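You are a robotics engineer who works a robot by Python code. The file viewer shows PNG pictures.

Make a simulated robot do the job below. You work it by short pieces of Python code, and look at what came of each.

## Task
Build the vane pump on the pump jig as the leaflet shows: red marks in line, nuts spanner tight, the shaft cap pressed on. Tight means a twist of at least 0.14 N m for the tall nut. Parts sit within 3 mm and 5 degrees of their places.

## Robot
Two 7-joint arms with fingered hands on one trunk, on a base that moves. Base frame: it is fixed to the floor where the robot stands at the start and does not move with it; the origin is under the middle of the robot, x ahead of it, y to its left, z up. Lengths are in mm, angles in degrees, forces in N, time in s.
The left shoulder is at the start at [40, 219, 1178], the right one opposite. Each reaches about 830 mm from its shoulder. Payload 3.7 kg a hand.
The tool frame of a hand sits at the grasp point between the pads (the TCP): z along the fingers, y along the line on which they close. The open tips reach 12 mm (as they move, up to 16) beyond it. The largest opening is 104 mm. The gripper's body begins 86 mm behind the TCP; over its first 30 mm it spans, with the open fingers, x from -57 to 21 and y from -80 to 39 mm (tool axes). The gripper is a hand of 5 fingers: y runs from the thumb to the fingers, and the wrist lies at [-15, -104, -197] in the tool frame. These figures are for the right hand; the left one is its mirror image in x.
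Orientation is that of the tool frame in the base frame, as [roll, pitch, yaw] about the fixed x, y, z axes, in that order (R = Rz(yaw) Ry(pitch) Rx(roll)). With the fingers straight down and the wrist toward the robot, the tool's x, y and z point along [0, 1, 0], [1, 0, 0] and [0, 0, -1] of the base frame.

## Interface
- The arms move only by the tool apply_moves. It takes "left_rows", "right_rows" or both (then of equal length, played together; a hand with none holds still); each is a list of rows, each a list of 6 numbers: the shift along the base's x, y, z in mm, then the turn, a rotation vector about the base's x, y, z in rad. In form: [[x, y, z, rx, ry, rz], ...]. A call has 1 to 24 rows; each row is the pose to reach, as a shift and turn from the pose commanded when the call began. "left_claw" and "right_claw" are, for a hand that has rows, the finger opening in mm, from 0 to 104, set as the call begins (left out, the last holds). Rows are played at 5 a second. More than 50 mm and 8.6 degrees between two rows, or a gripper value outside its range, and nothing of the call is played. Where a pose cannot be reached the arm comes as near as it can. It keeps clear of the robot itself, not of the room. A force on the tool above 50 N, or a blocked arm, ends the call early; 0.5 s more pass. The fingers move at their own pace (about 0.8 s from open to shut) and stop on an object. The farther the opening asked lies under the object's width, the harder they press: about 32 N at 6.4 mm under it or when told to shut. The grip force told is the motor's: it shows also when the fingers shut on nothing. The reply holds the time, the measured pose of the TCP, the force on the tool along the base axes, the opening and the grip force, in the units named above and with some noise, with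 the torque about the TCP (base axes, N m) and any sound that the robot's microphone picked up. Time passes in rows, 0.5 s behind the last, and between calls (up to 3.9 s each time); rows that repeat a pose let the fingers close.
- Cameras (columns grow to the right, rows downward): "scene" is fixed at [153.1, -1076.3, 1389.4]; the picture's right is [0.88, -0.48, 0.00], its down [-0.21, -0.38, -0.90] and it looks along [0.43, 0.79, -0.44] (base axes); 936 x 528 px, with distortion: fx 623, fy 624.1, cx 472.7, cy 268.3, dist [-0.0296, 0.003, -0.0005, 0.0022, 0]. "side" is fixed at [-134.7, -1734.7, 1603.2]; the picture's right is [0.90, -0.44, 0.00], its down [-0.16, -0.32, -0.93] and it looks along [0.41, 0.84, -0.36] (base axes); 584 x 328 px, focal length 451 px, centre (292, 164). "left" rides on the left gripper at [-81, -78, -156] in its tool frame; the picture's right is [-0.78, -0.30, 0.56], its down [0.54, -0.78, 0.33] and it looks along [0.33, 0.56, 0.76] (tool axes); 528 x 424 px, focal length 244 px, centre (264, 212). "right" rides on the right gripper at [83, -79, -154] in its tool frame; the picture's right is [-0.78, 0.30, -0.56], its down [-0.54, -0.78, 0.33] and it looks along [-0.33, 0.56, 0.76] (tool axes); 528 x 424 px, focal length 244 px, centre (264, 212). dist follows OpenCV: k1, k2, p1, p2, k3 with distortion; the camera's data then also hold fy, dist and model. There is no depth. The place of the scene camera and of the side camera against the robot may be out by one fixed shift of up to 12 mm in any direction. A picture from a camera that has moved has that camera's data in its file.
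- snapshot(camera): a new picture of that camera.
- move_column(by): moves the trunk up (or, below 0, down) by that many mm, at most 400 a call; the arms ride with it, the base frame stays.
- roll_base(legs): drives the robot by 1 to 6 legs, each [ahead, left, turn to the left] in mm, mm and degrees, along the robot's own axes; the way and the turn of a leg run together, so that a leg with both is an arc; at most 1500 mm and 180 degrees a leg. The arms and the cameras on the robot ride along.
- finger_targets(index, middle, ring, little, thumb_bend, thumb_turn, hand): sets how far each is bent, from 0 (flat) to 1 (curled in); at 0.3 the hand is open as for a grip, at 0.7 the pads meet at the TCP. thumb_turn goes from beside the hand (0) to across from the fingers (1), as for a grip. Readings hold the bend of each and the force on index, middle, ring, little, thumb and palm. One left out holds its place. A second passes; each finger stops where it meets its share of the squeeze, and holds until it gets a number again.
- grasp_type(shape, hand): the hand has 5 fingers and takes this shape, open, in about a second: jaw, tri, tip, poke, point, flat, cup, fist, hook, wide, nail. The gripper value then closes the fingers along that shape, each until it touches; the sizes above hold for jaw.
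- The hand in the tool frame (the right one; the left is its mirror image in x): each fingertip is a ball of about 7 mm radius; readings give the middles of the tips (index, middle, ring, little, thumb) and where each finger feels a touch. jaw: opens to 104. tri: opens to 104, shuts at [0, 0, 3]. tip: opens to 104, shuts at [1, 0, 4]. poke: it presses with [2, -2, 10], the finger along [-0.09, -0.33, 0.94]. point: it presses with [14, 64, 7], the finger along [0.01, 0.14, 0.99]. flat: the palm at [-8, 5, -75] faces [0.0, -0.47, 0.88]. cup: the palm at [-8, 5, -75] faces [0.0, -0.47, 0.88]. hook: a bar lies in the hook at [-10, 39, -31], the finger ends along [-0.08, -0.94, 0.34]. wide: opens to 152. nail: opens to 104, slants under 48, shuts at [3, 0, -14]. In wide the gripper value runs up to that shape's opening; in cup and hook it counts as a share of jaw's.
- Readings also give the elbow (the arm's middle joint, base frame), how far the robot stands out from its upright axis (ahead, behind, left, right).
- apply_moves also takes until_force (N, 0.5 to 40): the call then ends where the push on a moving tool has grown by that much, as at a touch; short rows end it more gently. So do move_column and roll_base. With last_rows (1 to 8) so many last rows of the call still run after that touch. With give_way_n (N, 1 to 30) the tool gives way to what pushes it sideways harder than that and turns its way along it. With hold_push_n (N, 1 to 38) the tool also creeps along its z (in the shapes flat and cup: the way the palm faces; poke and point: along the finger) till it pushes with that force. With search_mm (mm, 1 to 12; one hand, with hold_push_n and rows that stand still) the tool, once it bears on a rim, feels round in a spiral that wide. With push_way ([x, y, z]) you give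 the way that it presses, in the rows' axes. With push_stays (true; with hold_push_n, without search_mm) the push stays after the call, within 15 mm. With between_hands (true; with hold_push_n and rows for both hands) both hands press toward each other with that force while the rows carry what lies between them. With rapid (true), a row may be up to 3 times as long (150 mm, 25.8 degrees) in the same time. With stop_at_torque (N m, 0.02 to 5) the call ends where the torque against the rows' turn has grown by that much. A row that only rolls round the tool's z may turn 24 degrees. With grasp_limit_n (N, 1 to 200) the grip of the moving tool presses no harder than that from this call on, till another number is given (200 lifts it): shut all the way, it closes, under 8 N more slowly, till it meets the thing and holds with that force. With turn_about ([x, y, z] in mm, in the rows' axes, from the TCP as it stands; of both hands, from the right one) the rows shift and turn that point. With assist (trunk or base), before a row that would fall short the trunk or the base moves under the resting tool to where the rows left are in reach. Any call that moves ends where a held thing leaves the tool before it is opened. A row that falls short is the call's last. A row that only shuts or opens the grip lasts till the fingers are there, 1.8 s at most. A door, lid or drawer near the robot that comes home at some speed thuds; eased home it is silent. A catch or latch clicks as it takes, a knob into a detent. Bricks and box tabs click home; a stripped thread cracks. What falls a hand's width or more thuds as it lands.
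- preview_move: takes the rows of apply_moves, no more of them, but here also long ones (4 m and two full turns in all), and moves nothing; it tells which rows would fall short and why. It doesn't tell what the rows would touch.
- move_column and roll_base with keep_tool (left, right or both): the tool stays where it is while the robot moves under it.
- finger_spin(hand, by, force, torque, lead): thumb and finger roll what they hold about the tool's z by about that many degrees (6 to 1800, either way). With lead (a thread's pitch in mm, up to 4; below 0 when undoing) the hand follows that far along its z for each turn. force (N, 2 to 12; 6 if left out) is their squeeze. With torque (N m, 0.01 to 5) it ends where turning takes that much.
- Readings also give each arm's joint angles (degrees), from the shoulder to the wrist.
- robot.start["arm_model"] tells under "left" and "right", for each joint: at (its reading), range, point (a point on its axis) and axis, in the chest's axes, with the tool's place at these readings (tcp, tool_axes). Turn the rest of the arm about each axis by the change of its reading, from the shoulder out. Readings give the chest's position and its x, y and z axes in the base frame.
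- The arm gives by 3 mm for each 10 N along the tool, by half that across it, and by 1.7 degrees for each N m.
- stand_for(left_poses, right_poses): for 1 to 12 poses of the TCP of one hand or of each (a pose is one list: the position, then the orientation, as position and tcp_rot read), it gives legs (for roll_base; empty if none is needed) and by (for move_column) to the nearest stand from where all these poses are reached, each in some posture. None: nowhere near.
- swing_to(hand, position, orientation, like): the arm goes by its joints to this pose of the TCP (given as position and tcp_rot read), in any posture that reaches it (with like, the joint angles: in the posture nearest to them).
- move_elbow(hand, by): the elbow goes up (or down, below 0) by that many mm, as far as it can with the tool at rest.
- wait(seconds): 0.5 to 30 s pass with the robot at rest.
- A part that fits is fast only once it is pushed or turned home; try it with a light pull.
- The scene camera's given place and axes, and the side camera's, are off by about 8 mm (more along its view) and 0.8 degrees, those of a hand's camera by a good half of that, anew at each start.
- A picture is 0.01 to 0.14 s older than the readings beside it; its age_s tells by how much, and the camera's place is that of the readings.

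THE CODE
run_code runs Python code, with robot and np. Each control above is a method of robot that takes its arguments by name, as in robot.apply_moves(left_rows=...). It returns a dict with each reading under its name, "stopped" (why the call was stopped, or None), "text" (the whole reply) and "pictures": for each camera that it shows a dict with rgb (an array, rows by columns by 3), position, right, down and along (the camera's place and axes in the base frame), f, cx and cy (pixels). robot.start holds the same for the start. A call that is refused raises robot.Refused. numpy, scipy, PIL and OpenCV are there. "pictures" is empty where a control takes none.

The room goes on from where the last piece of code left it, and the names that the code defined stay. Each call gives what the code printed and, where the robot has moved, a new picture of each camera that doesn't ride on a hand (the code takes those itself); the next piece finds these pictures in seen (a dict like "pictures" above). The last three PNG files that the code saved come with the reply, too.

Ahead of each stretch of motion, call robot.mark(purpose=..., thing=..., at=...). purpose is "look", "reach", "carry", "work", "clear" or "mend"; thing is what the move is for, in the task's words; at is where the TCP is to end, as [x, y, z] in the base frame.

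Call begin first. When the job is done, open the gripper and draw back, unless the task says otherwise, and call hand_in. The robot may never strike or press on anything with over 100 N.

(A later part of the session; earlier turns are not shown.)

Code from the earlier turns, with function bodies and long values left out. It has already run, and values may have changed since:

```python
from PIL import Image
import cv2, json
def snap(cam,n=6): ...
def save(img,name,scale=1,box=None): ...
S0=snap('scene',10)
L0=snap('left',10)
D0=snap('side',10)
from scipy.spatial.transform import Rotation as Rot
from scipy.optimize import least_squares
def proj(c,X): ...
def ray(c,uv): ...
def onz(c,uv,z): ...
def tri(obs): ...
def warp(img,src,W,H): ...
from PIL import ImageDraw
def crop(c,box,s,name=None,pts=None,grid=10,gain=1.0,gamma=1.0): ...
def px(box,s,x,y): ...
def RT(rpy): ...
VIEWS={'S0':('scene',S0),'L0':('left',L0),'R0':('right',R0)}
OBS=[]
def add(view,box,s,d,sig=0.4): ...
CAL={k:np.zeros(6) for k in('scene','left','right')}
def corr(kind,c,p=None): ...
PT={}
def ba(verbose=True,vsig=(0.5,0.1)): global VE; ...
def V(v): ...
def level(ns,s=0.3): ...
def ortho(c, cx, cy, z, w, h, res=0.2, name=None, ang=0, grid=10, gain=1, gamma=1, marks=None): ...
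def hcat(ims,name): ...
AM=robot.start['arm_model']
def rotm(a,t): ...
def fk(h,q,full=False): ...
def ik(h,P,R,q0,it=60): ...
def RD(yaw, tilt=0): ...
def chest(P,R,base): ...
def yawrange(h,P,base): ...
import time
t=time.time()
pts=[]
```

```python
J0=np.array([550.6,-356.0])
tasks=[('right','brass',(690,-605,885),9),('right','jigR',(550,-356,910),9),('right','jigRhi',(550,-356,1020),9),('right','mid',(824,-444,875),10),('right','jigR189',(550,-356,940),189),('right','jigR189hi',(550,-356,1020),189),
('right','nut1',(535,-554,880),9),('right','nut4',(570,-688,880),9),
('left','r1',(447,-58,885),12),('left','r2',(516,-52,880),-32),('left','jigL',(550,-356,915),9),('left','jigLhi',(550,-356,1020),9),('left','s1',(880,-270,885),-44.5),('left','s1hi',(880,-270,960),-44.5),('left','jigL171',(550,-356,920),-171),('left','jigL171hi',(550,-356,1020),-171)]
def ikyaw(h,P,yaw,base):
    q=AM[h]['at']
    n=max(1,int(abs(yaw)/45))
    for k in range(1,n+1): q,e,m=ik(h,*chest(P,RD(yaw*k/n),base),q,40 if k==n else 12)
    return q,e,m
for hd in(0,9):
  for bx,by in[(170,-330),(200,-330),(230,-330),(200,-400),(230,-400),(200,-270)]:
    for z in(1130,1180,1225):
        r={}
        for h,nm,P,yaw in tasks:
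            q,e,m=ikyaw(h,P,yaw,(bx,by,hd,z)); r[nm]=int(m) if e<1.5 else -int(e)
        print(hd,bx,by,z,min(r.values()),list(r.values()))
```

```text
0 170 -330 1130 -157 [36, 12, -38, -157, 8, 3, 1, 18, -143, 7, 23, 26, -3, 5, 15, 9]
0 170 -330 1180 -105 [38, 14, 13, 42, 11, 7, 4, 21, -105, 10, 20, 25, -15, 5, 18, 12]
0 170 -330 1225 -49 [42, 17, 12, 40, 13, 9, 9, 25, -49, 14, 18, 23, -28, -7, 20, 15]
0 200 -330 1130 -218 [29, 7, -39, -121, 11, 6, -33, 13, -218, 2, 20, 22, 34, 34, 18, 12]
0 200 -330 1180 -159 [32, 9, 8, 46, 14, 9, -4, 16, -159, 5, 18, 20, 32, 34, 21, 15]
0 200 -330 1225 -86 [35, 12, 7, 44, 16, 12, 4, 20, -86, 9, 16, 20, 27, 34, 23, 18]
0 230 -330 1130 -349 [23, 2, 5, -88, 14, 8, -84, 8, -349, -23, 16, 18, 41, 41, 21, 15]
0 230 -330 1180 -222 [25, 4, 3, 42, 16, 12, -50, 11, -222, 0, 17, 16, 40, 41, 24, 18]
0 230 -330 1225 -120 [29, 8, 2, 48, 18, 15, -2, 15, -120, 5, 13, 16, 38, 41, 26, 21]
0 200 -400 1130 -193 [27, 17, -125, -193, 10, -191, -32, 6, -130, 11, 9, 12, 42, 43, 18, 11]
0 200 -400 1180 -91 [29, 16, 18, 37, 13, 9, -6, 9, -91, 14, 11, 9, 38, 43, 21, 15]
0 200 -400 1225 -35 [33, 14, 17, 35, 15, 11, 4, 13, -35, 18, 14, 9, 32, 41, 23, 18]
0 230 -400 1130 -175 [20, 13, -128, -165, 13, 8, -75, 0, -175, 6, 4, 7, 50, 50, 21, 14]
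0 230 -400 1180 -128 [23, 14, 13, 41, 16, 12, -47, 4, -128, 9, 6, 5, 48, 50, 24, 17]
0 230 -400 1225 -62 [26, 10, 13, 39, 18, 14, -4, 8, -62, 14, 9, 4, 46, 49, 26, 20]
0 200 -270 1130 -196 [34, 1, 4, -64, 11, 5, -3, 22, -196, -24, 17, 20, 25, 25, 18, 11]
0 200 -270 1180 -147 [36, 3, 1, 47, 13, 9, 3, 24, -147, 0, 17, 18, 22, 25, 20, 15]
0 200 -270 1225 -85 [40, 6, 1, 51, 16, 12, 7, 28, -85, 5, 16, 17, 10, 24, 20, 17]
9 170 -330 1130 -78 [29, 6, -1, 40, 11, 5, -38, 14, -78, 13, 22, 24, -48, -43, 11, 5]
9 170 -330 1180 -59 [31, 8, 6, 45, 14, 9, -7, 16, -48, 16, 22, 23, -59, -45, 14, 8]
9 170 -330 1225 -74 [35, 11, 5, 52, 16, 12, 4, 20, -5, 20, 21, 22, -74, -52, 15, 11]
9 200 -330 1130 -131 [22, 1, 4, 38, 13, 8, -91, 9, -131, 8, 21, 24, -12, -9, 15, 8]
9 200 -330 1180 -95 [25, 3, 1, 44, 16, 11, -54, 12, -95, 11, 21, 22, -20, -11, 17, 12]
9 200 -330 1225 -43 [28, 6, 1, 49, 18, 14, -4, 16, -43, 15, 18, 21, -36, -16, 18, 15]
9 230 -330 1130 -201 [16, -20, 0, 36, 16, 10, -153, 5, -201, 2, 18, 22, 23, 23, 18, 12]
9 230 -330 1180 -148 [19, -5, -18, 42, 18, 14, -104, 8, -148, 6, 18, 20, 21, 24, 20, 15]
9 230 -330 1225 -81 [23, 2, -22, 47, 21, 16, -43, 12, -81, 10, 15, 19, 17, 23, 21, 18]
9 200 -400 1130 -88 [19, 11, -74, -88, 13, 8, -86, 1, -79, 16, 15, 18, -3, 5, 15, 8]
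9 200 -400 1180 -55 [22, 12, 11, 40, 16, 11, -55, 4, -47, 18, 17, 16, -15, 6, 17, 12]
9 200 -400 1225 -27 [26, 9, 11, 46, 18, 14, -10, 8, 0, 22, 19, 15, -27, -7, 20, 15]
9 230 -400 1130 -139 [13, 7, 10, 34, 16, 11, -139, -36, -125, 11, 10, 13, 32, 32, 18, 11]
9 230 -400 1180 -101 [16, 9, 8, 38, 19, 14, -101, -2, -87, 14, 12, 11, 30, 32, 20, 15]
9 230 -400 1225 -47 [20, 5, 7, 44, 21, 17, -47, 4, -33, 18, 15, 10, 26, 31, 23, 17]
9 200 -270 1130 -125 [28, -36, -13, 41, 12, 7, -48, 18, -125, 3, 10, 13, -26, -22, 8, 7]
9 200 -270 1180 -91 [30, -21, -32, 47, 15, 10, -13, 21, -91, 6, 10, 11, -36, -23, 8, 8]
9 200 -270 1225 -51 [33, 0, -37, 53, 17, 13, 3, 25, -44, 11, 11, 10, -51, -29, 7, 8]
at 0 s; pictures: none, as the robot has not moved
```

```python
ST=dict(robot.start)
def upd(r):
    global ST,LAST
    LAST=r
    for k,v in r.items():
        if k not in('pictures',): ST[k]=v
    return r
def pose(h): return np.array(ST[h+'_position'],float),RT(ST[h+'_tcp_rot'])
def yawof(R): return np.degrees(np.arctan2(R[1,1],R[0,1]))
def rep(h,tips=False):
    P,R=pose(h)
    print(h,'t',ST['clock'],'P',np.round(P,1),'yaw %.1f'%yawof(R),'z',np.round(R[:,2],3),'F',ST[h+'_ft_force'],'T',ST[h+'_wrist_torque'],'w',ST[h+'_width'],'ff',ST[h+'_finger forces'],'q',ST[h+'_joint angles'],'stop',LAST.get('stopped'))
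    if tips: print('  tips',ST[h+'_fingertips'],'bend',ST[h+'_bend'])
    ex=[l for l in LAST['text'].split('\n') if not any(l.startswith(k+':') for k in LAST.keys())]
    if ex: print('  ',' | '.join(ex)[:900])
CMD={h:pose(h) for h in('left','right')}
def sync(h): CMD[h]=pose(h)
def mkpath(h,wps,step=42,astep=8.0,rnd=25,nmin=2,ease=True):
    # wps: list of (P,R) ; R may be None (keep) ; long turns need several waypoints (<180 each)
    P0,R0=CMD[h]; Ps=[P0];Rs=[R0]
    for P,R in wps: Ps.append(np.array(P,float)); Rs.append(Rs[-1] if R is None else R)
    dP=[Ps[0]];dR=[Rot.from_matrix(Rs[0]).as_quat()]
    for i in range(len(Ps)-1):
        rv=Rot.from_matrix(Rs[i+1]@Rs[i].T).as_rotvec()
        c=max(np.linalg.norm(Ps[i+1]-Ps[i])/step,np.degrees(np.linalg.norm(rv))/astep); n=max(1,int(np.ceil(c*40)))
        for k in range(1,n+1):
            dP.append(Ps[i]+(Ps[i+1]-Ps[i])*k/n); q=Rot.from_matrix(Rot.from_rotvec(rv*k/n).as_matrix()@Rs[i]).as_quat()
            dR.append(q if q@dR[-1]>0 else -q)
    A=np.hstack([dP,dR]); w=int(rnd/step*40)
    if w>0 and len(wps)>1 and len(A)>w+2:
        pad=np.vstack([2*A[0]-A[w:0:-1],A,2*A[-1]-A[-2:-w-2:-1]])
        A=np.stack([np.convolve(pad[:,j],np.ones(2*w+1)/(2*w+1),'valid') for j in range(7)],1)
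    L=(len(A)-1)/40
    n=max(nmin,int(np.ceil(L+(1.2 if ease else 0))))
    v=np.ones(n)
    if ease and n>=3: v[0]=.55; v[-1]=.35
    if ease and n>=6: v[-2]=.8
    while L/v.sum()>1.02: v=np.insert(v,len(v)//2,1)
    s=np.cumsum(v)/v.sum()*(len(A)-1)
    B=np.stack([np.interp(s,np.arange(len(A)),A[:,j]) for j in range(7)],1)
    return [(b[:3],Rot.from_quat(b[3:]).as_matrix()) for b in B]
def torows(h,path):
    P0,R0=CMD[h]
    return [[float(x) for x in np.concatenate([P-P0,Rot.from_matrix(R@R0.T).as_rotvec()])] for P,R in path]
def play(paths,claw={},**kw):
    n=max(len(p) for p in paths.values()); paths={h:p+[p[-1]]*(n-len(p)) for h,p in paths.items()}
    nc=int(np.ceil(n/24)); cuts=[int(round(n*i/nc)) for i in range(nc+1)]
    for a,b in zip(cuts,cuts[1:]):
        args={h+'_rows':torows(h,p[a:b]) for h,p in paths.items()}
        if a==0: args.update({h+'_claw':v for h,v in claw.items()})
        r=upd(robot.apply_moves(**args,**kw))
        bad=False
        for h,p in paths.items():
            P,R=pose(h); e=np.linalg.norm(P-p[b-1][0]); ea=np.degrees(Rot.from_matrix(R@p[b-1][1].T).magnitude())
            if r['stopped'] or 'hold_push_n' in kw or 'give_way_n' in kw: sync(h)
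            else: CMD[h]=p[b-1]
            if e>8 or ea>4: bad=True
        if r['stopped'] or (bad and b<n): print('ENDED EARLY',r['stopped']); break
    return r
def go(h,wps,claw=None,step=42,astep=8.0,rnd=25,nmin=2,ease=True,**kw):
    return play({h:mkpath(h,wps,step,astep,rnd,nmin,ease)},{} if claw is None else {h:claw},**kw)
def prev(h,wps,**kw):
    p=mkpath(h,wps,**kw); idx=np.unique(np.round(np.linspace(0,len(p)-1,min(24,len(p)))).astype(int))
    r=robot.preview_move(**{h+'_rows':torows(h,[p[i] for i in idx])}); print(len(p),'rows:',r['text'])
prev('left',[((446.6,-58.4,950),RD(12.7)),((446.6,-58.4,893),None)])
robot.mark(purpose='reach',thing='tall rotor',at=[446.6,-58.4,894])
upd(robot.grasp_type(shape='tri',hand='left')); rep('left',True)
go('left',[((446.6,-58.4,945),RD(12.7))],claw=62); rep('left',True)
print(LAST['text'])
L1=snap('left'); VIEWS['L1']=('left',L1)
crop(L1,(0,0,528,424),2.5,'a.png',grid=20)
```

```text
8 rows: every row is in reach
left fingertips at the last pose, as now bent (base frame): [[503.0, -51.0, 892.0], [501.0, -34.0, 891.0], [498.0, -17.0, 894.0], [492.0, -3.0, 913.0], [388.0, -70.0, 892.0]]
left t 0.9 P [ 425.   -38.8 1149.7] yaw 0.1 z [-0.    0.01 -1.  ] F [-0.2, 0.4, 0.8] T [0.02, -0.02, 0.02] w 102.1 ff [0.1, 0.0, 0.0, 0.0, 0.1, 0.0] q [111.7, 12.3, -79.7, 104.3, 77.1, -100.2, 89.6] stop None
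  tips [[-7.9, 57.4, 3.1], [9.9, 58.6, 3.8], [25.1, -8.1, -50.5], [36.2, -9.2, -54.1], [0.0, -59.0, 2.2]] bend [0.31, 0.3, 0.92, 0.92, 0.3, 0.97]
left t 3.5 P [446.1 -55.7 946.4] yaw 12.5 z [-0. -0. -1.] F [0.0, -0.3, 0.2] T [-0.03, 0.01, -0.02] w 61.4 ff [0.1, 0.1, 0.1, 0.1, 0.0, 0.1] q [94.6, 4.9, -100.7, 103.2, 57.6, -92.6, 112.9] stop None
  tips [[-8.0, 38.1, 4.0], [8.0, 38.2, 3.9], [25.3, -7.1, -54.4], [35.7, -7.4, -61.8], [-0.6, -38.9, 4.0]] bend [0.46, 0.46, 0.95, 0.96, 0.47, 0.99]
clock: 3.5
left_position: [446.1, -55.7, 946.4]
left_tcp_rot: [-179.9, 0.2, 102.5]
left_ft_force: [0.0, -0.3, 0.2]
left_wrist_torque: [-0.03, 0.01, -0.02]
left_width: 61.4
left_finger_force: 0.1
left_shape: tri
left_bend: [0.46, 0.46, 0.95, 0.96, 0.47, 0.99]
left_finger forces: [0.1, 0.1, 0.1, 0.1, 0.0, 0.1]
left_fingertips: [[-8.0, 38.1, 4.0], [8.0, 38.2, 3.9], [25.3, -7.1, -54.4], [35.7, -7.4, -61.8], [-0.6, -38.9, 4.0]]
left_joint angles: [94.6, 4.9, -100.7, 103.2, 57.6, -92.6, 112.9]
left_elbow: [356.0, 227.8, 1197.6]
right_position: [341.2, -454.1, 1213.1]
right_tcp_rot: [-179.9, -0.1, 90.1]
right_ft_force: [0.0, 0.1, -0.1]
right_wrist_torque: [0.01, 0.01, 0.0]
right_width: 103.7
right_finger_force: 0.1
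right_shape: jaw
right_bend: [0.3, 0.3, 0.3, 0.3, 0.3, 0.97]
right_finger forces: [0.1, 0.0, 0.1, 0.0, 0.0, 0.0]
right_fingertips: [[6.1, 57.3, 2.6], [-10.9, 59.2, 3.6], [-28.2, 58.5, 0.4], [-43.5, 56.6, -18.3], [-0.1, -58.5, 2.3]]
right_joint angles: [49.1, 94.9, -2.8, 107.7, 97.5, -97.5, 17.5]
right_elbow: [32.9, -536.6, 1210.4]
left joints allow a turn about the tool's z of: [240.0, -90.0]
trunk travel left (down, up): [-415.0, 56.0]
robot x, y, heading: [-1.9, -0.4, -0.3]
stands out: [513.0, 333.0, 284.0, 600.0]
chest position: [1.9, -2.7, 1176.6]
chest axes: [[1.0, 0.0, -0.0013], [0.0, 1.0, 0.0024], [0.0013, -0.0024, 1.0]]
at 4 s; pictures: scene, side, a.png
```

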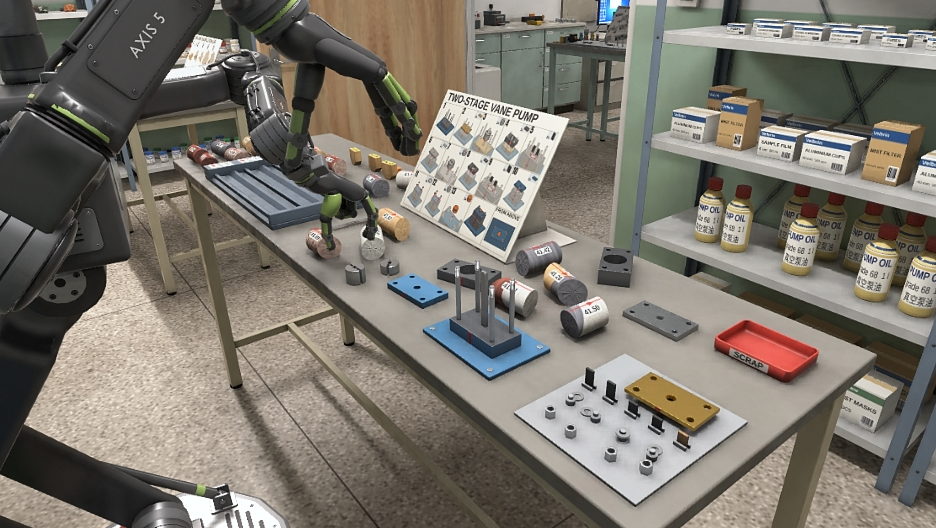

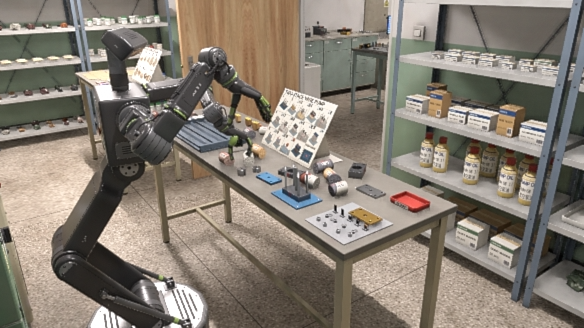

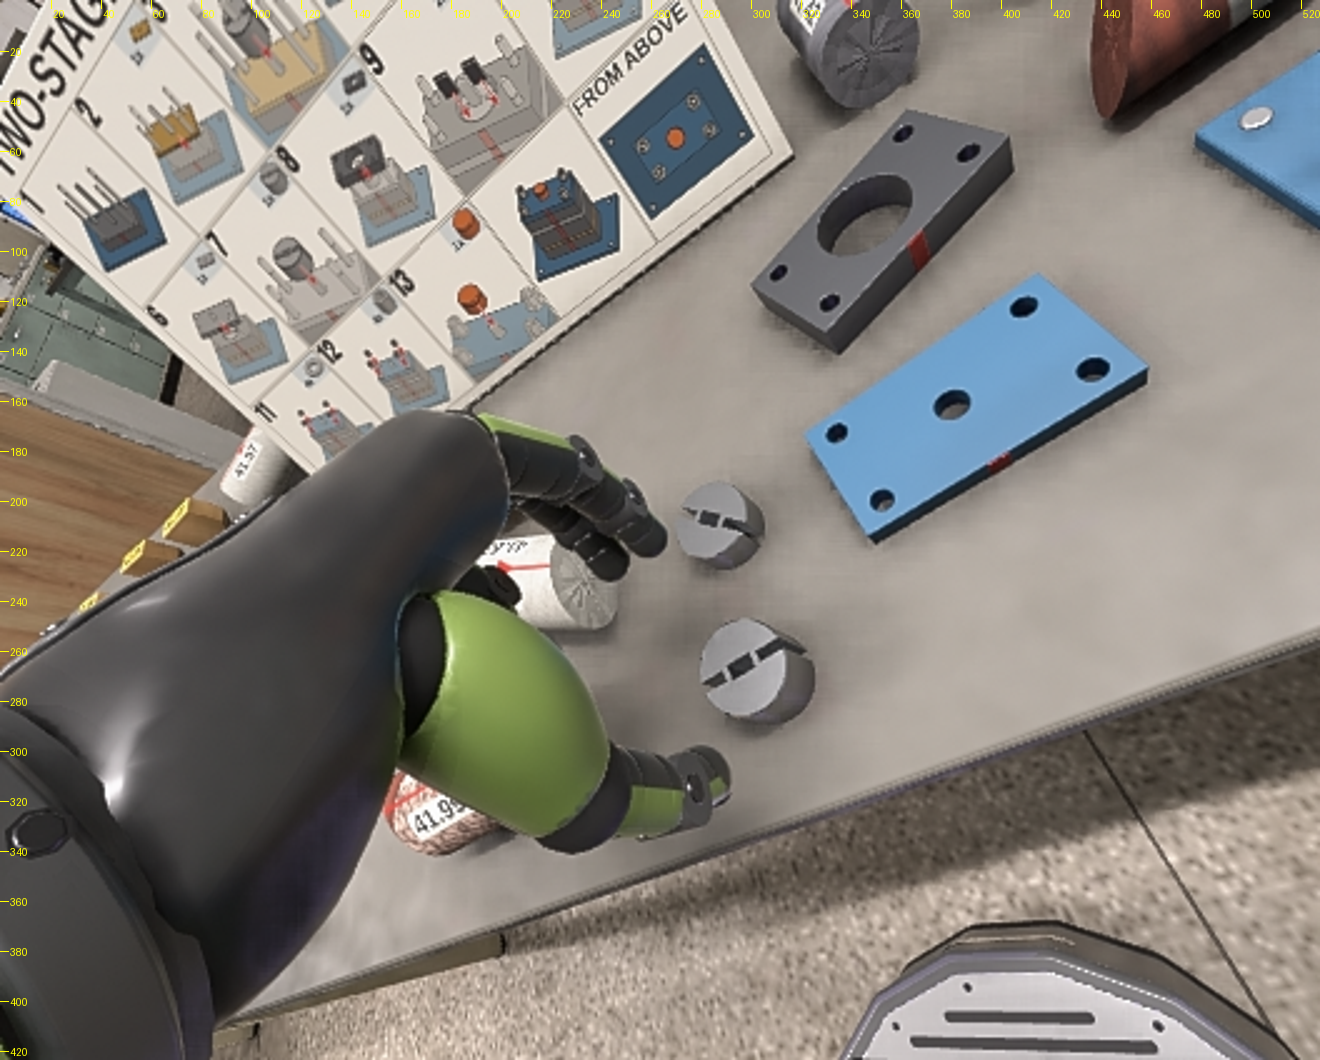

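```python
def camB(c):
    B=np.stack([c['right'],c['down'],c['along']],1);U,_,Vt=np.linalg.svd(B);return U@Vt
MOUNT={}
for h in('left','right'):
    c=robot.start['pictures'][h];P=np.array(robot.start[h+'_position']);R=RT(robot.start[h+'_tcp_rot'])
    MOUNT[h]=(R.T@(c['position']-P),R.T@camB(c)); print(h,MOUNT[h])
def tcpc(h,c):
    t,B=MOUNT[h];R=camB(c)@B.T;return c['position']-R@t,R
def now(h,n=6):
    ps=[tcpc(h,robot.snapshot(camera=h)['pictures'][h]) for i in range(n)]
    return np.mean([p[0] for p in ps],0),Rot.from_matrix([p[1] for p in ps]).mean().as_matrix(),np.std([p[0] for p in ps],0)
print(tcpc('left',L1)); print(now('left'))
crop(L1,(260,30,528,310),5,'a.png')
crop(L1,(0,0,320,200),4.5,'b.png',grid=0)
```

```text
left (array([ -82.52,  -77.22, -156.05]), array([[-0.78,  0.54,  0.33],
       [-0.3 , -0.78,  0.56],
       [ 0.55,  0.34,  0.76]]))
right (array([  82.51,  -80.73, -155.52]), array([[-0.78, -0.53, -0.34],
       [ 0.29, -0.78,  0.55],
       [-0.56,  0.33,  0.76]]))
(array([443.87, -55.05, 944.47]), array([[-0.22,  0.98, -0.  ],
       [ 0.98,  0.22, -0.  ],
       [-0.  , -0.  , -1.  ]]))
(array([443.87, -55.05, 944.47]), array([[-0.22,  0.98, -0.  ],
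       [ 0.98,  0.22, -0.  ],
       [-0.  , -0.  , -1.  ]]), array([0., 0., 0.]))
at 4 s; pictures: a.png, b.png
```

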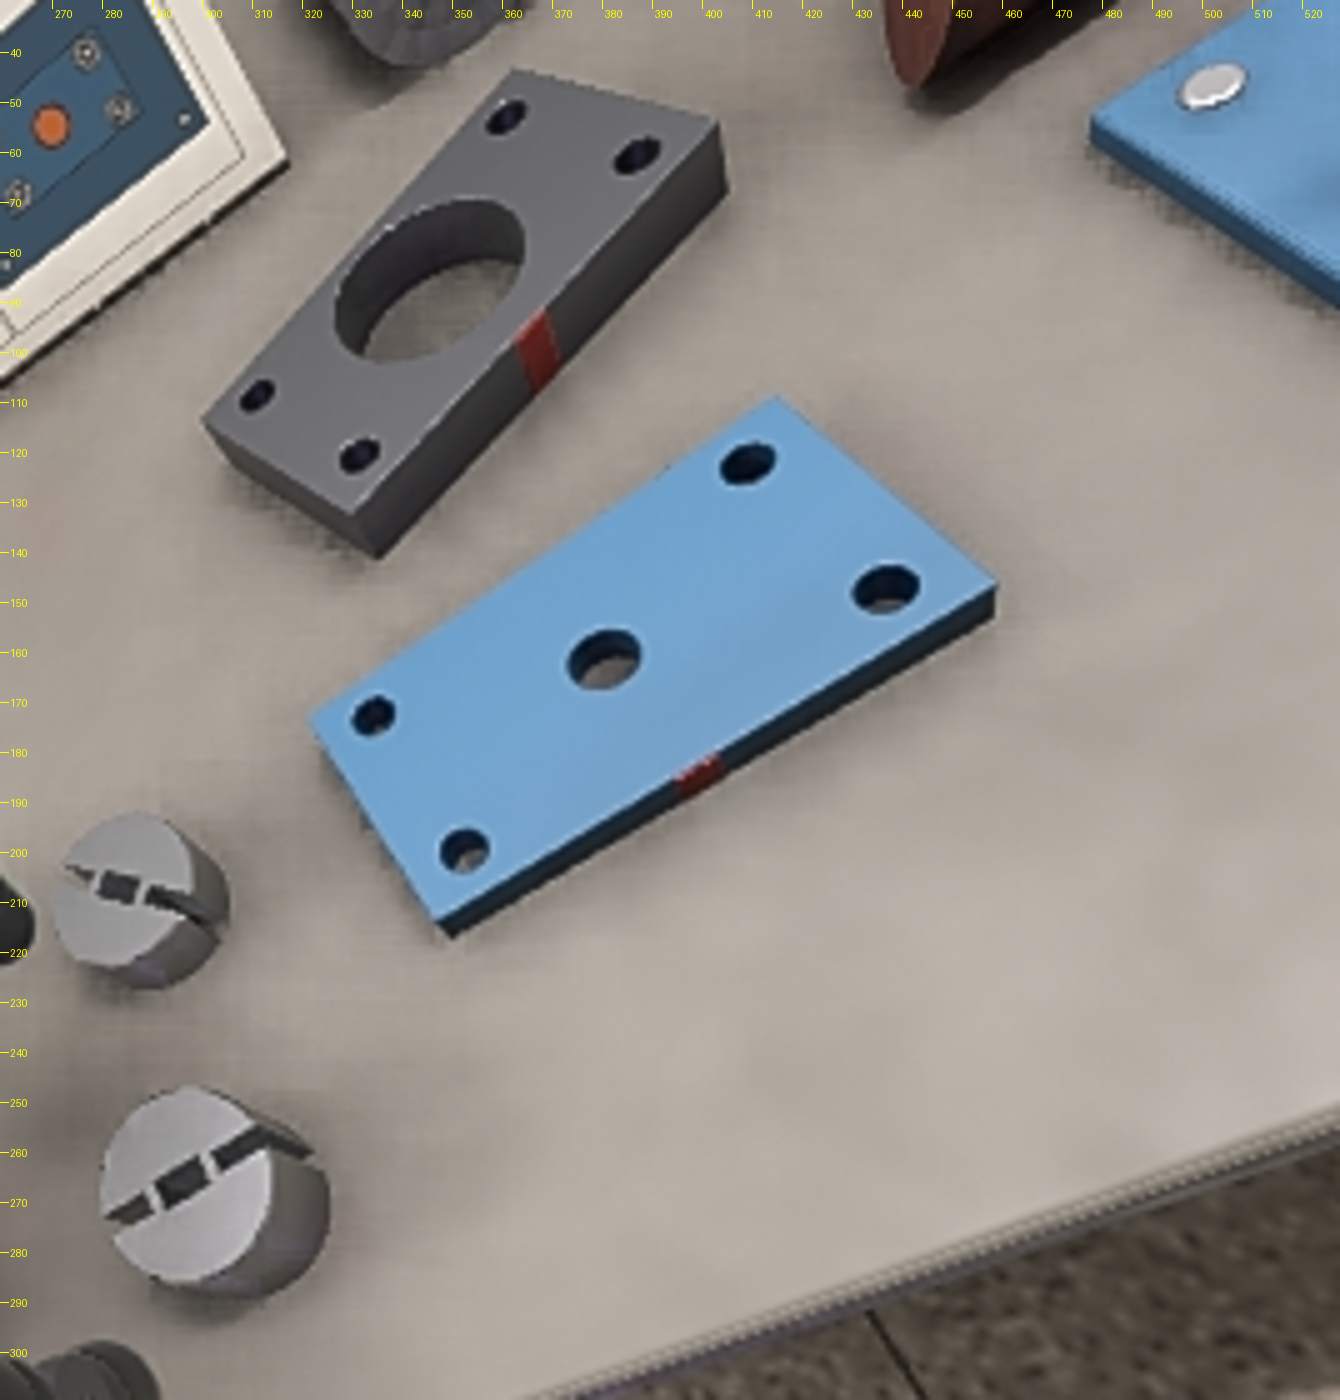

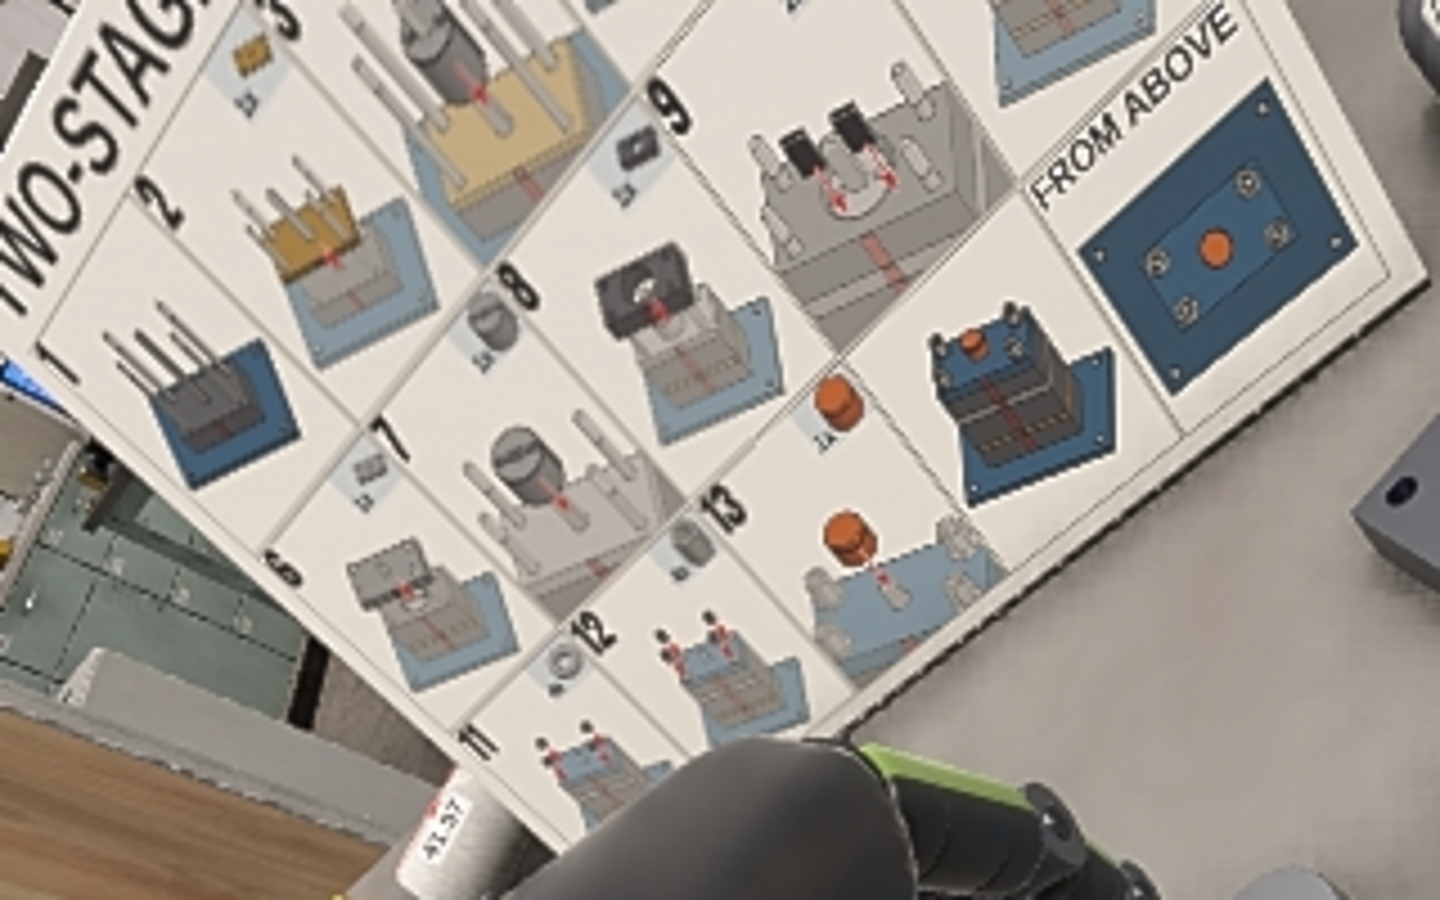

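```python
add('L1',(260,30),5,dict(s2_fr=(506,117),s2_nr=(637,156),s2_fl=(258,395),s2_nl=(359,455),cov_fr=(748,463),cov_nr=(886,588),cov_c=(604,659),cov_fl=(374,715),cov_nl=(464,849),j_fl=(1213,86),r2=(119,886),r1=(183,1185)),0.3)
def locate(view,kind=None):
    k,c=VIEWS[view]; os_=[o for o in OBS if o[0]==view and o[1] in PT]
    f=lambda p:(proj(corr(k,c,p),[PT[o[1]] for o in os_])-[o[2] for o in os_]).ravel()
    s=least_squares(f,CAL[k]); return s.x,np.sqrt(np.mean(s.fun**2))
for v in('L0','L1'):
    p,e=locate(v);print(v,p,e, corr('left',VIEWS[v][1],p)['position'],VIEWS[v][1]['position'])
print(robot.start['pictures']['left']['position'],L0['position'], robot.start['pictures']['left']['along'],L0['along'])
P,R=pose('left'); print(P+R@np.array([-81,-78,-156.]), P+R@MOUNT['left'][0])
for nm,s in(('start',robot.start),('now',ST)):
    A=np.array(s['chest axes']).T; p,r=fk('left',s['left_joint angles']); print(nm,A@p+s['chest position'],s['left_position'],Rot.from_matrix(A@r).as_euler('xyz',degrees=True),s['left_tcp_rot'])
print({k:v for k,v in L1.items() if k!='rgb'}); print(robot.snapshot(camera='left')['text'],robot.snapshot(camera='left')['taken'])
```

```text
L0 [ 0.39  2.88  3.03 -0.16  0.08 -0.19] 0.1801459830126453 [ 347.43 -119.55 1302.22] [ 348.1 -121.8 1305.7]
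L1 [-1.8  -0.15  0.74  0.02  0.23 -0.21] 0.19749501378662473 [ 387.4  -150.35 1101.28] [ 386.7 -152.1 1100.8]
[ 348.1 -121.8 1305.7] [ 348.1 -121.8 1305.7] [ 0.56  0.33 -0.76] [ 0.56  0.33 -0.76]
[ 387.63 -151.07 1102.82] [ 388.72 -152.39 1102.88]
start [ 423.77  -36.4  1150.02] [424.9, -38.6, 1149.8] [-179.94    0.09   90.08] [-179.9, -0.2, 90.1]
now [444.37 -54.31 946.32] [446.1, -55.7, 946.4] [-180.      0.35  102.48] [-179.9, 0.2, 102.5]
{'position': array([ 386.7, -152.1, 1100.8]), 'right': array([-0.12, -0.82, -0.55]), 'down': array([-0.87,  0.35, -0.33]), 'along': array([ 0.47,  0.44, -0.76]), 'f': 244.5, 'cx': 264.0, 'cy': 212.0, 'age_s': 0.026}
taken
at 4 s; pictures: none, as the robot has not moved
```

```python
upd(robot.finger_targets(ring=0.42,little=0.38,hand='left')); rep('left',True)
RP={'L0':(np.array(robot.start['left_position']),RT(robot.start['left_tcp_rot'])),'R0':(np.array(robot.start['right_position']),RT(robot.start['right_tcp_rot']))}
def view(name,h,n=5):
    c=snap(h,n); VIEWS[name]=(h,c)
    if h in('left','right'): RP[name]=pose(h)
    return c
L2=view('L2','left'); print(tcpc('left',L2)[0],L2['position'],L2['age_s'])
S1=snap('scene'); 
ba(vsig=(0.8,0.12))
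for k in('r1','r2','shaft','st_nl','st_fl','st_nr','st_fr'): print(k,PT[k])
P,R=pose('left'); tips=P+np.array(ST['left_fingertips'])@R.T
a=crop(corr('left',L2),(200,180,340,340),6,pts=proj(corr('left',L2),tips))
b=crop(S1,(300,180,420,300),8,pts=proj(V('S0'),tips),gamma=0.7)
hcat([a,b],'a.png')
ortho(V('L1'),PT['r1'][0],PT['r1'][1],PT['r1'][2],60,60,0.08,'b.png',grid=5)
```

```text
left t 4.8 P [446.1 -55.7 946.4] yaw 12.5 z [-0. -0. -1.] F [-1.1, -0.3, -0.2] T [0.0, 0.02, 0.02] w 62.3 ff [0.0, 0.1, 0.0, 0.0, 0.0, 0.1] q [94.6, 4.9, -100.7, 103.2, 57.7, -92.6, 112.9] stop None
  tips [[-8.0, 38.1, 4.0], [8.0, 38.2, 3.9], [26.4, 9.9, -21.5], [39.2, 3.6, -33.4], [-0.6, -38.9, 4.0]] bend [0.46, 0.46, 0.75, 0.78, 0.46, 0.99]
[443.87 -55.15 944.47] [ 386.7 -152.2 1100.8] 0.054
cost 28.502117240589023 263
scene [-4.06  5.83  2.25  0.25 -0.34  0.5 ]
left [-0.02  2.42  2.77 -0.22  0.15 -0.14]
right [ 5.8   0.56 -1.06 -0.04  0.03  0.21]
S0 rms 0.25 {}
L0 rms 0.26 {}
R0 rms 0.48 {'st_fl': (np.float64(1.4), np.float64(-1.1))}
L1 rms 0.06 {}
r1 [445.47 -56.7  889.95]
r2 [516.17 -50.51 880.72]
shaft [ 550.59 -356.95  983.46]
st_nl [ 526.18 -320.46  980.64]
st_fl [ 563.16 -314.65  980.38]
st_nr [ 539.34 -400.54  980.56]
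st_fr [ 577.26 -395.2   980.44]
at 5 s; pictures: scene, side, a.png, b.png
```

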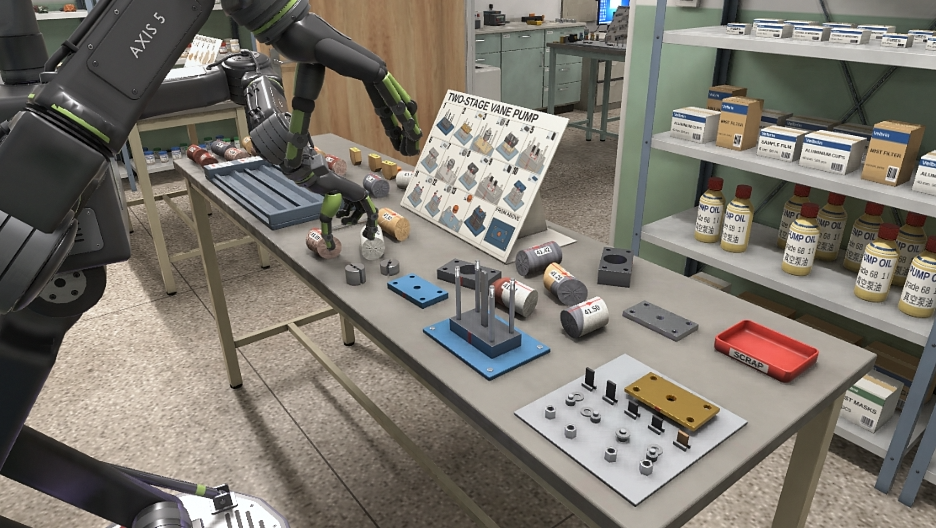

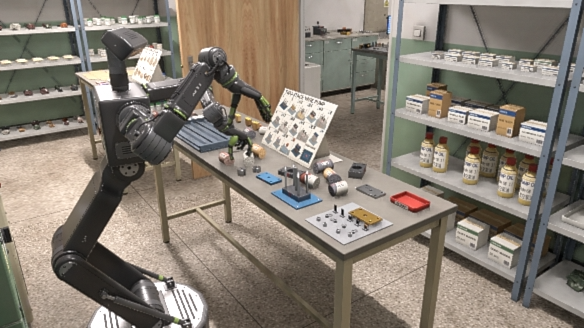

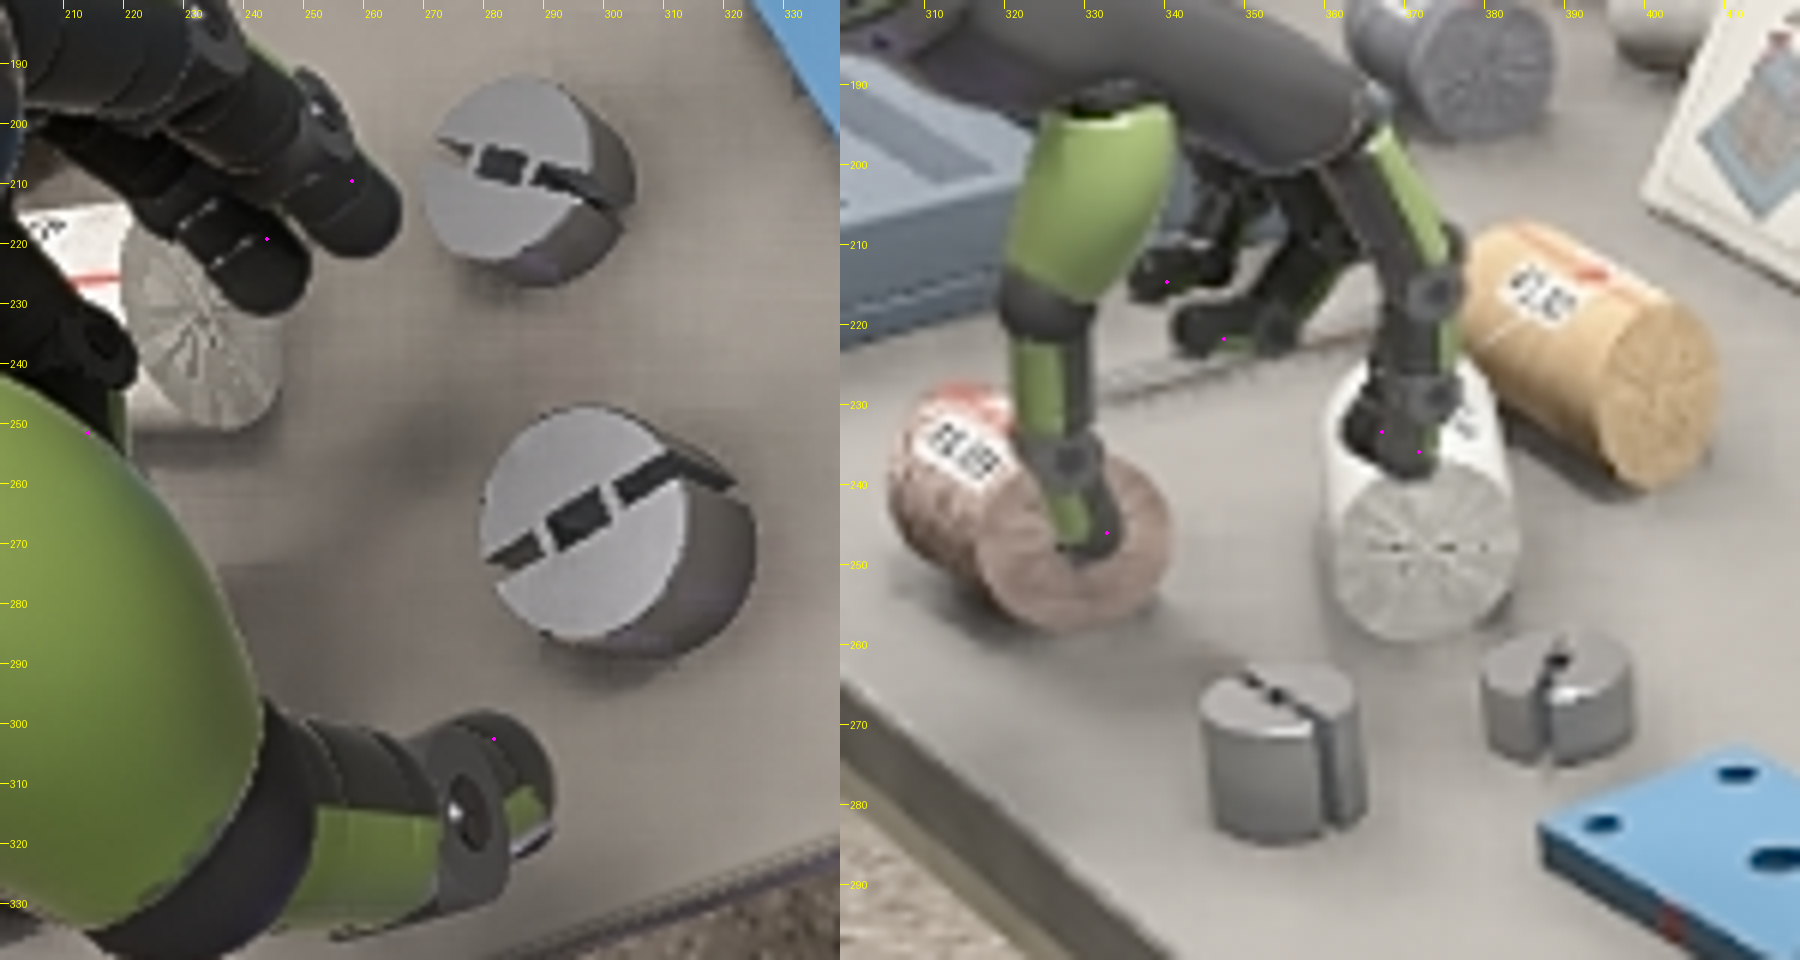

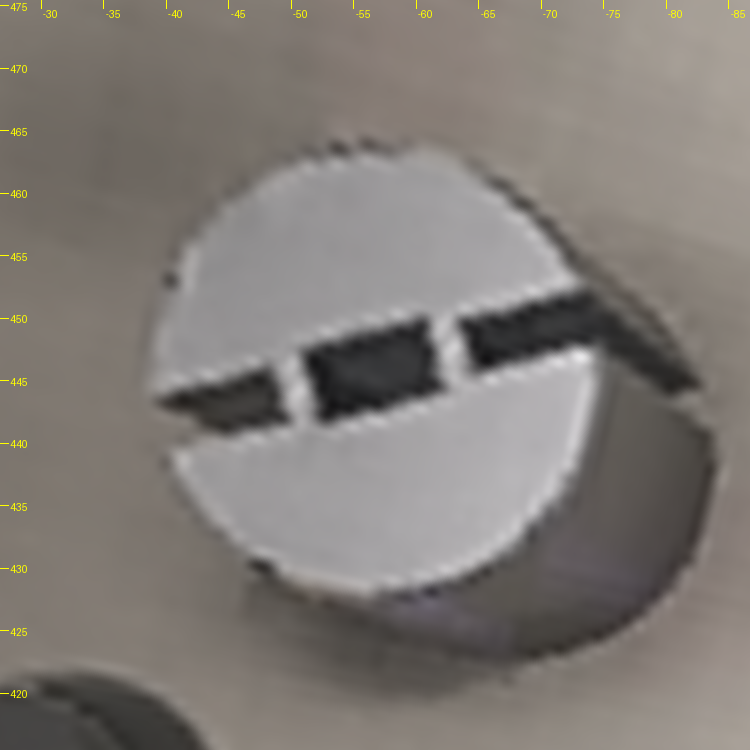

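```python
def rel(h,d=(0,0,0),dyaw=0):
    P,R=CMD[h]; return (P+np.array(d,float),Rot.from_euler('z',dyaw,degrees=True).as_matrix()@R)
go('left',[rel('left',(3.0,-2.6,-60.5),1.7)],step=25,grasp_limit_n=12); rep('left',True)
L3=view('L3','left'); S1=snap('scene')
P,R=pose('left'); tips=P+np.array(ST['left_fingertips'])@R.T
a=crop(corr('left',L3),(200,180,340,340),6,pts=proj(corr('left',L3),np.vstack([tips,PT['r1']])))
b=crop(S1,(300,200,420,320),8,pts=proj(V('S0'),tips),gamma=0.7)
hcat([a,b],'a.png'); print(tcpc('left',L3)[0],CMD['left'][0])
```

```text
left t 6.1 P [447.3 -60.4 884.8] yaw 14.2 z [-0. -0. -1.] F [-0.2, -0.7, -0.1] T [0.01, -0.02, -0.05] w 62.3 ff [0.1, 0.0, 0.1, 0.1, 0.1, 0.0] q [88.8, 2.5, -106.2, 98.9, 52.1, -89.4, 116.5] stop None
  tips [[-8.0, 38.1, 4.0], [8.0, 38.2, 3.9], [26.3, 24.7, -10.8], [37.6, 9.6, -25.3], [-0.6, -38.9, 4.0]] bend [0.46, 0.46, 0.63, 0.73, 0.49, 0.99]
[447.04 -57.33 885.78] [449.6 -61.  884.5]
at 6 s; pictures: scene, side, a.png
```

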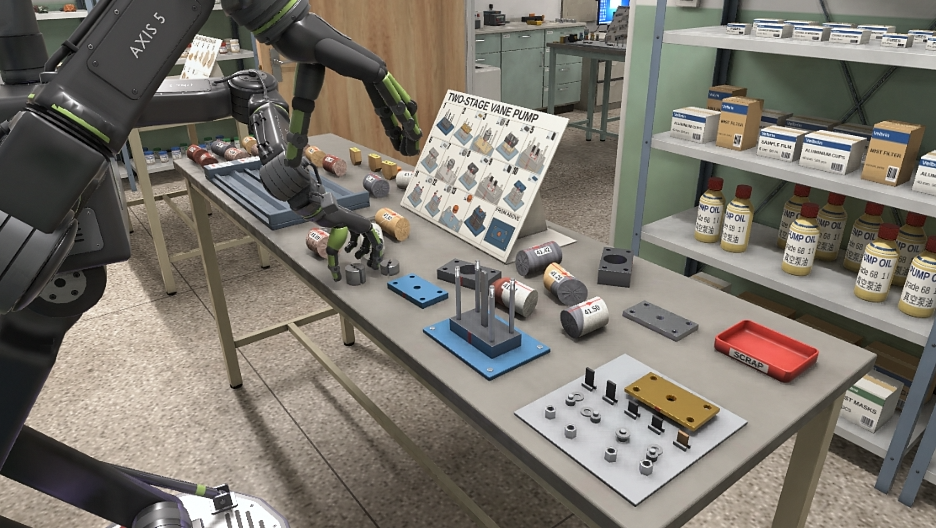

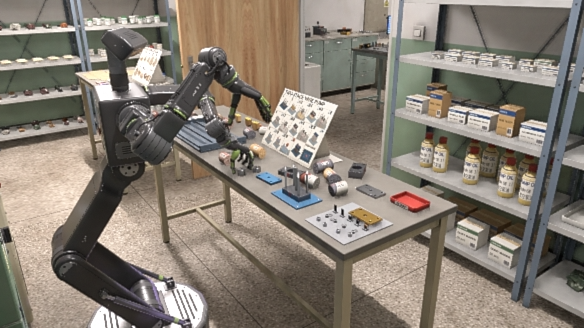

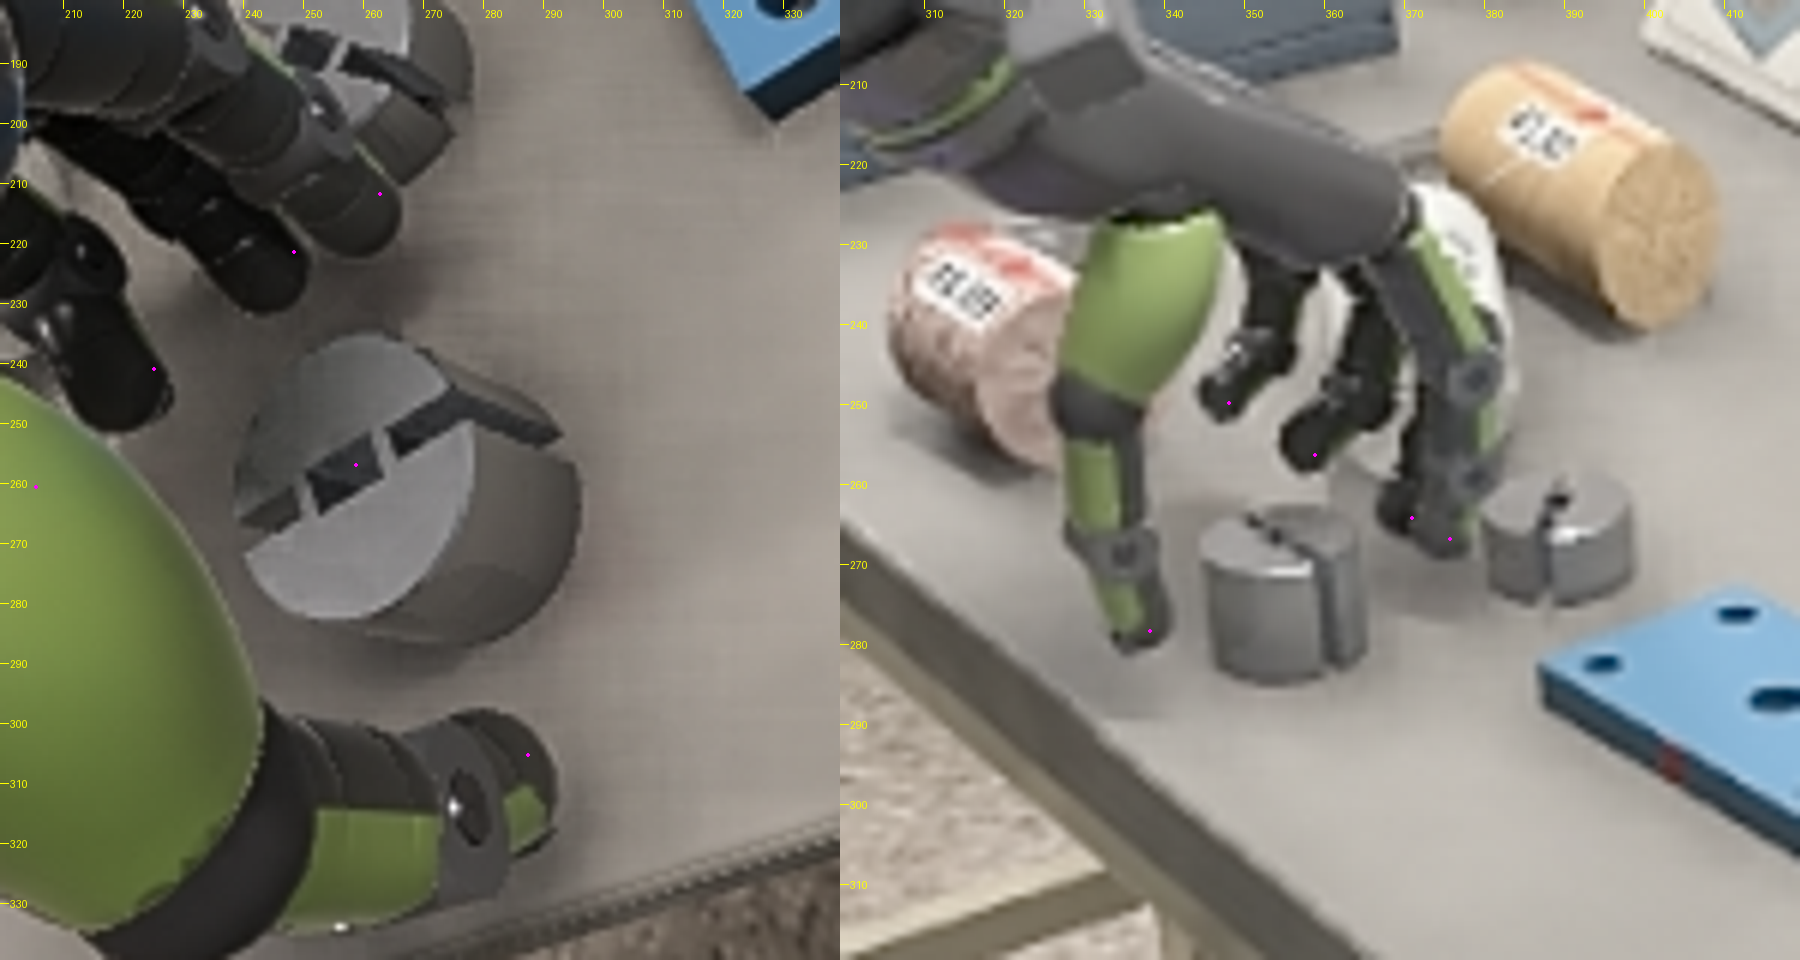

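```python
CM={'L0':(np.array(robot.start['left_position']),RT(robot.start['left_tcp_rot']),0),'R0':(np.array(robot.start['right_position']),RT(robot.start['right_tcp_rot']),0),
    'L1':(np.array([446.6,-58.4,945]),RD(12.7),0),'L3':(*CMD['left'],0)}
RP['L1']=RP['L2']; del VIEWS['L2']
upd(robot.finger_targets(index=0.7,middle=0.7,thumb_bend=0.7,hand='left')); rep('left',True); print(ST['left_finger_force'])
L4=snap('left'); S1=snap('scene')
a=crop(L4,(200,180,340,340),6)
b=crop(S1,(300,200,420,320),8,gamma=0.7)
hcat([a,b],'a.png')
```

```text
left t 7.4 P [449.2 -59.1 888.3] yaw 14.3 z [-0. -0. -1.] F [-1.4, -0.8, 1.8] T [0.01, -0.06, 0.02] w 30.6 ff [2.7, 3.6, 0.0, 0.0, 7.2, 0.0] q [88.8, 2.5, -106.1, 99.0, 52.1, -89.5, 116.5] stop None
  tips [[-7.6, 30.8, 7.1], [11.5, 30.8, 9.3], [27.0, 32.3, -5.7], [37.4, 12.9, -21.5], [-0.6, -12.6, 4.6]] bend [0.49, 0.49, 0.53, 0.71, 0.67, 1.0]
6.4
at 7 s; pictures: scene, side, a.png
```

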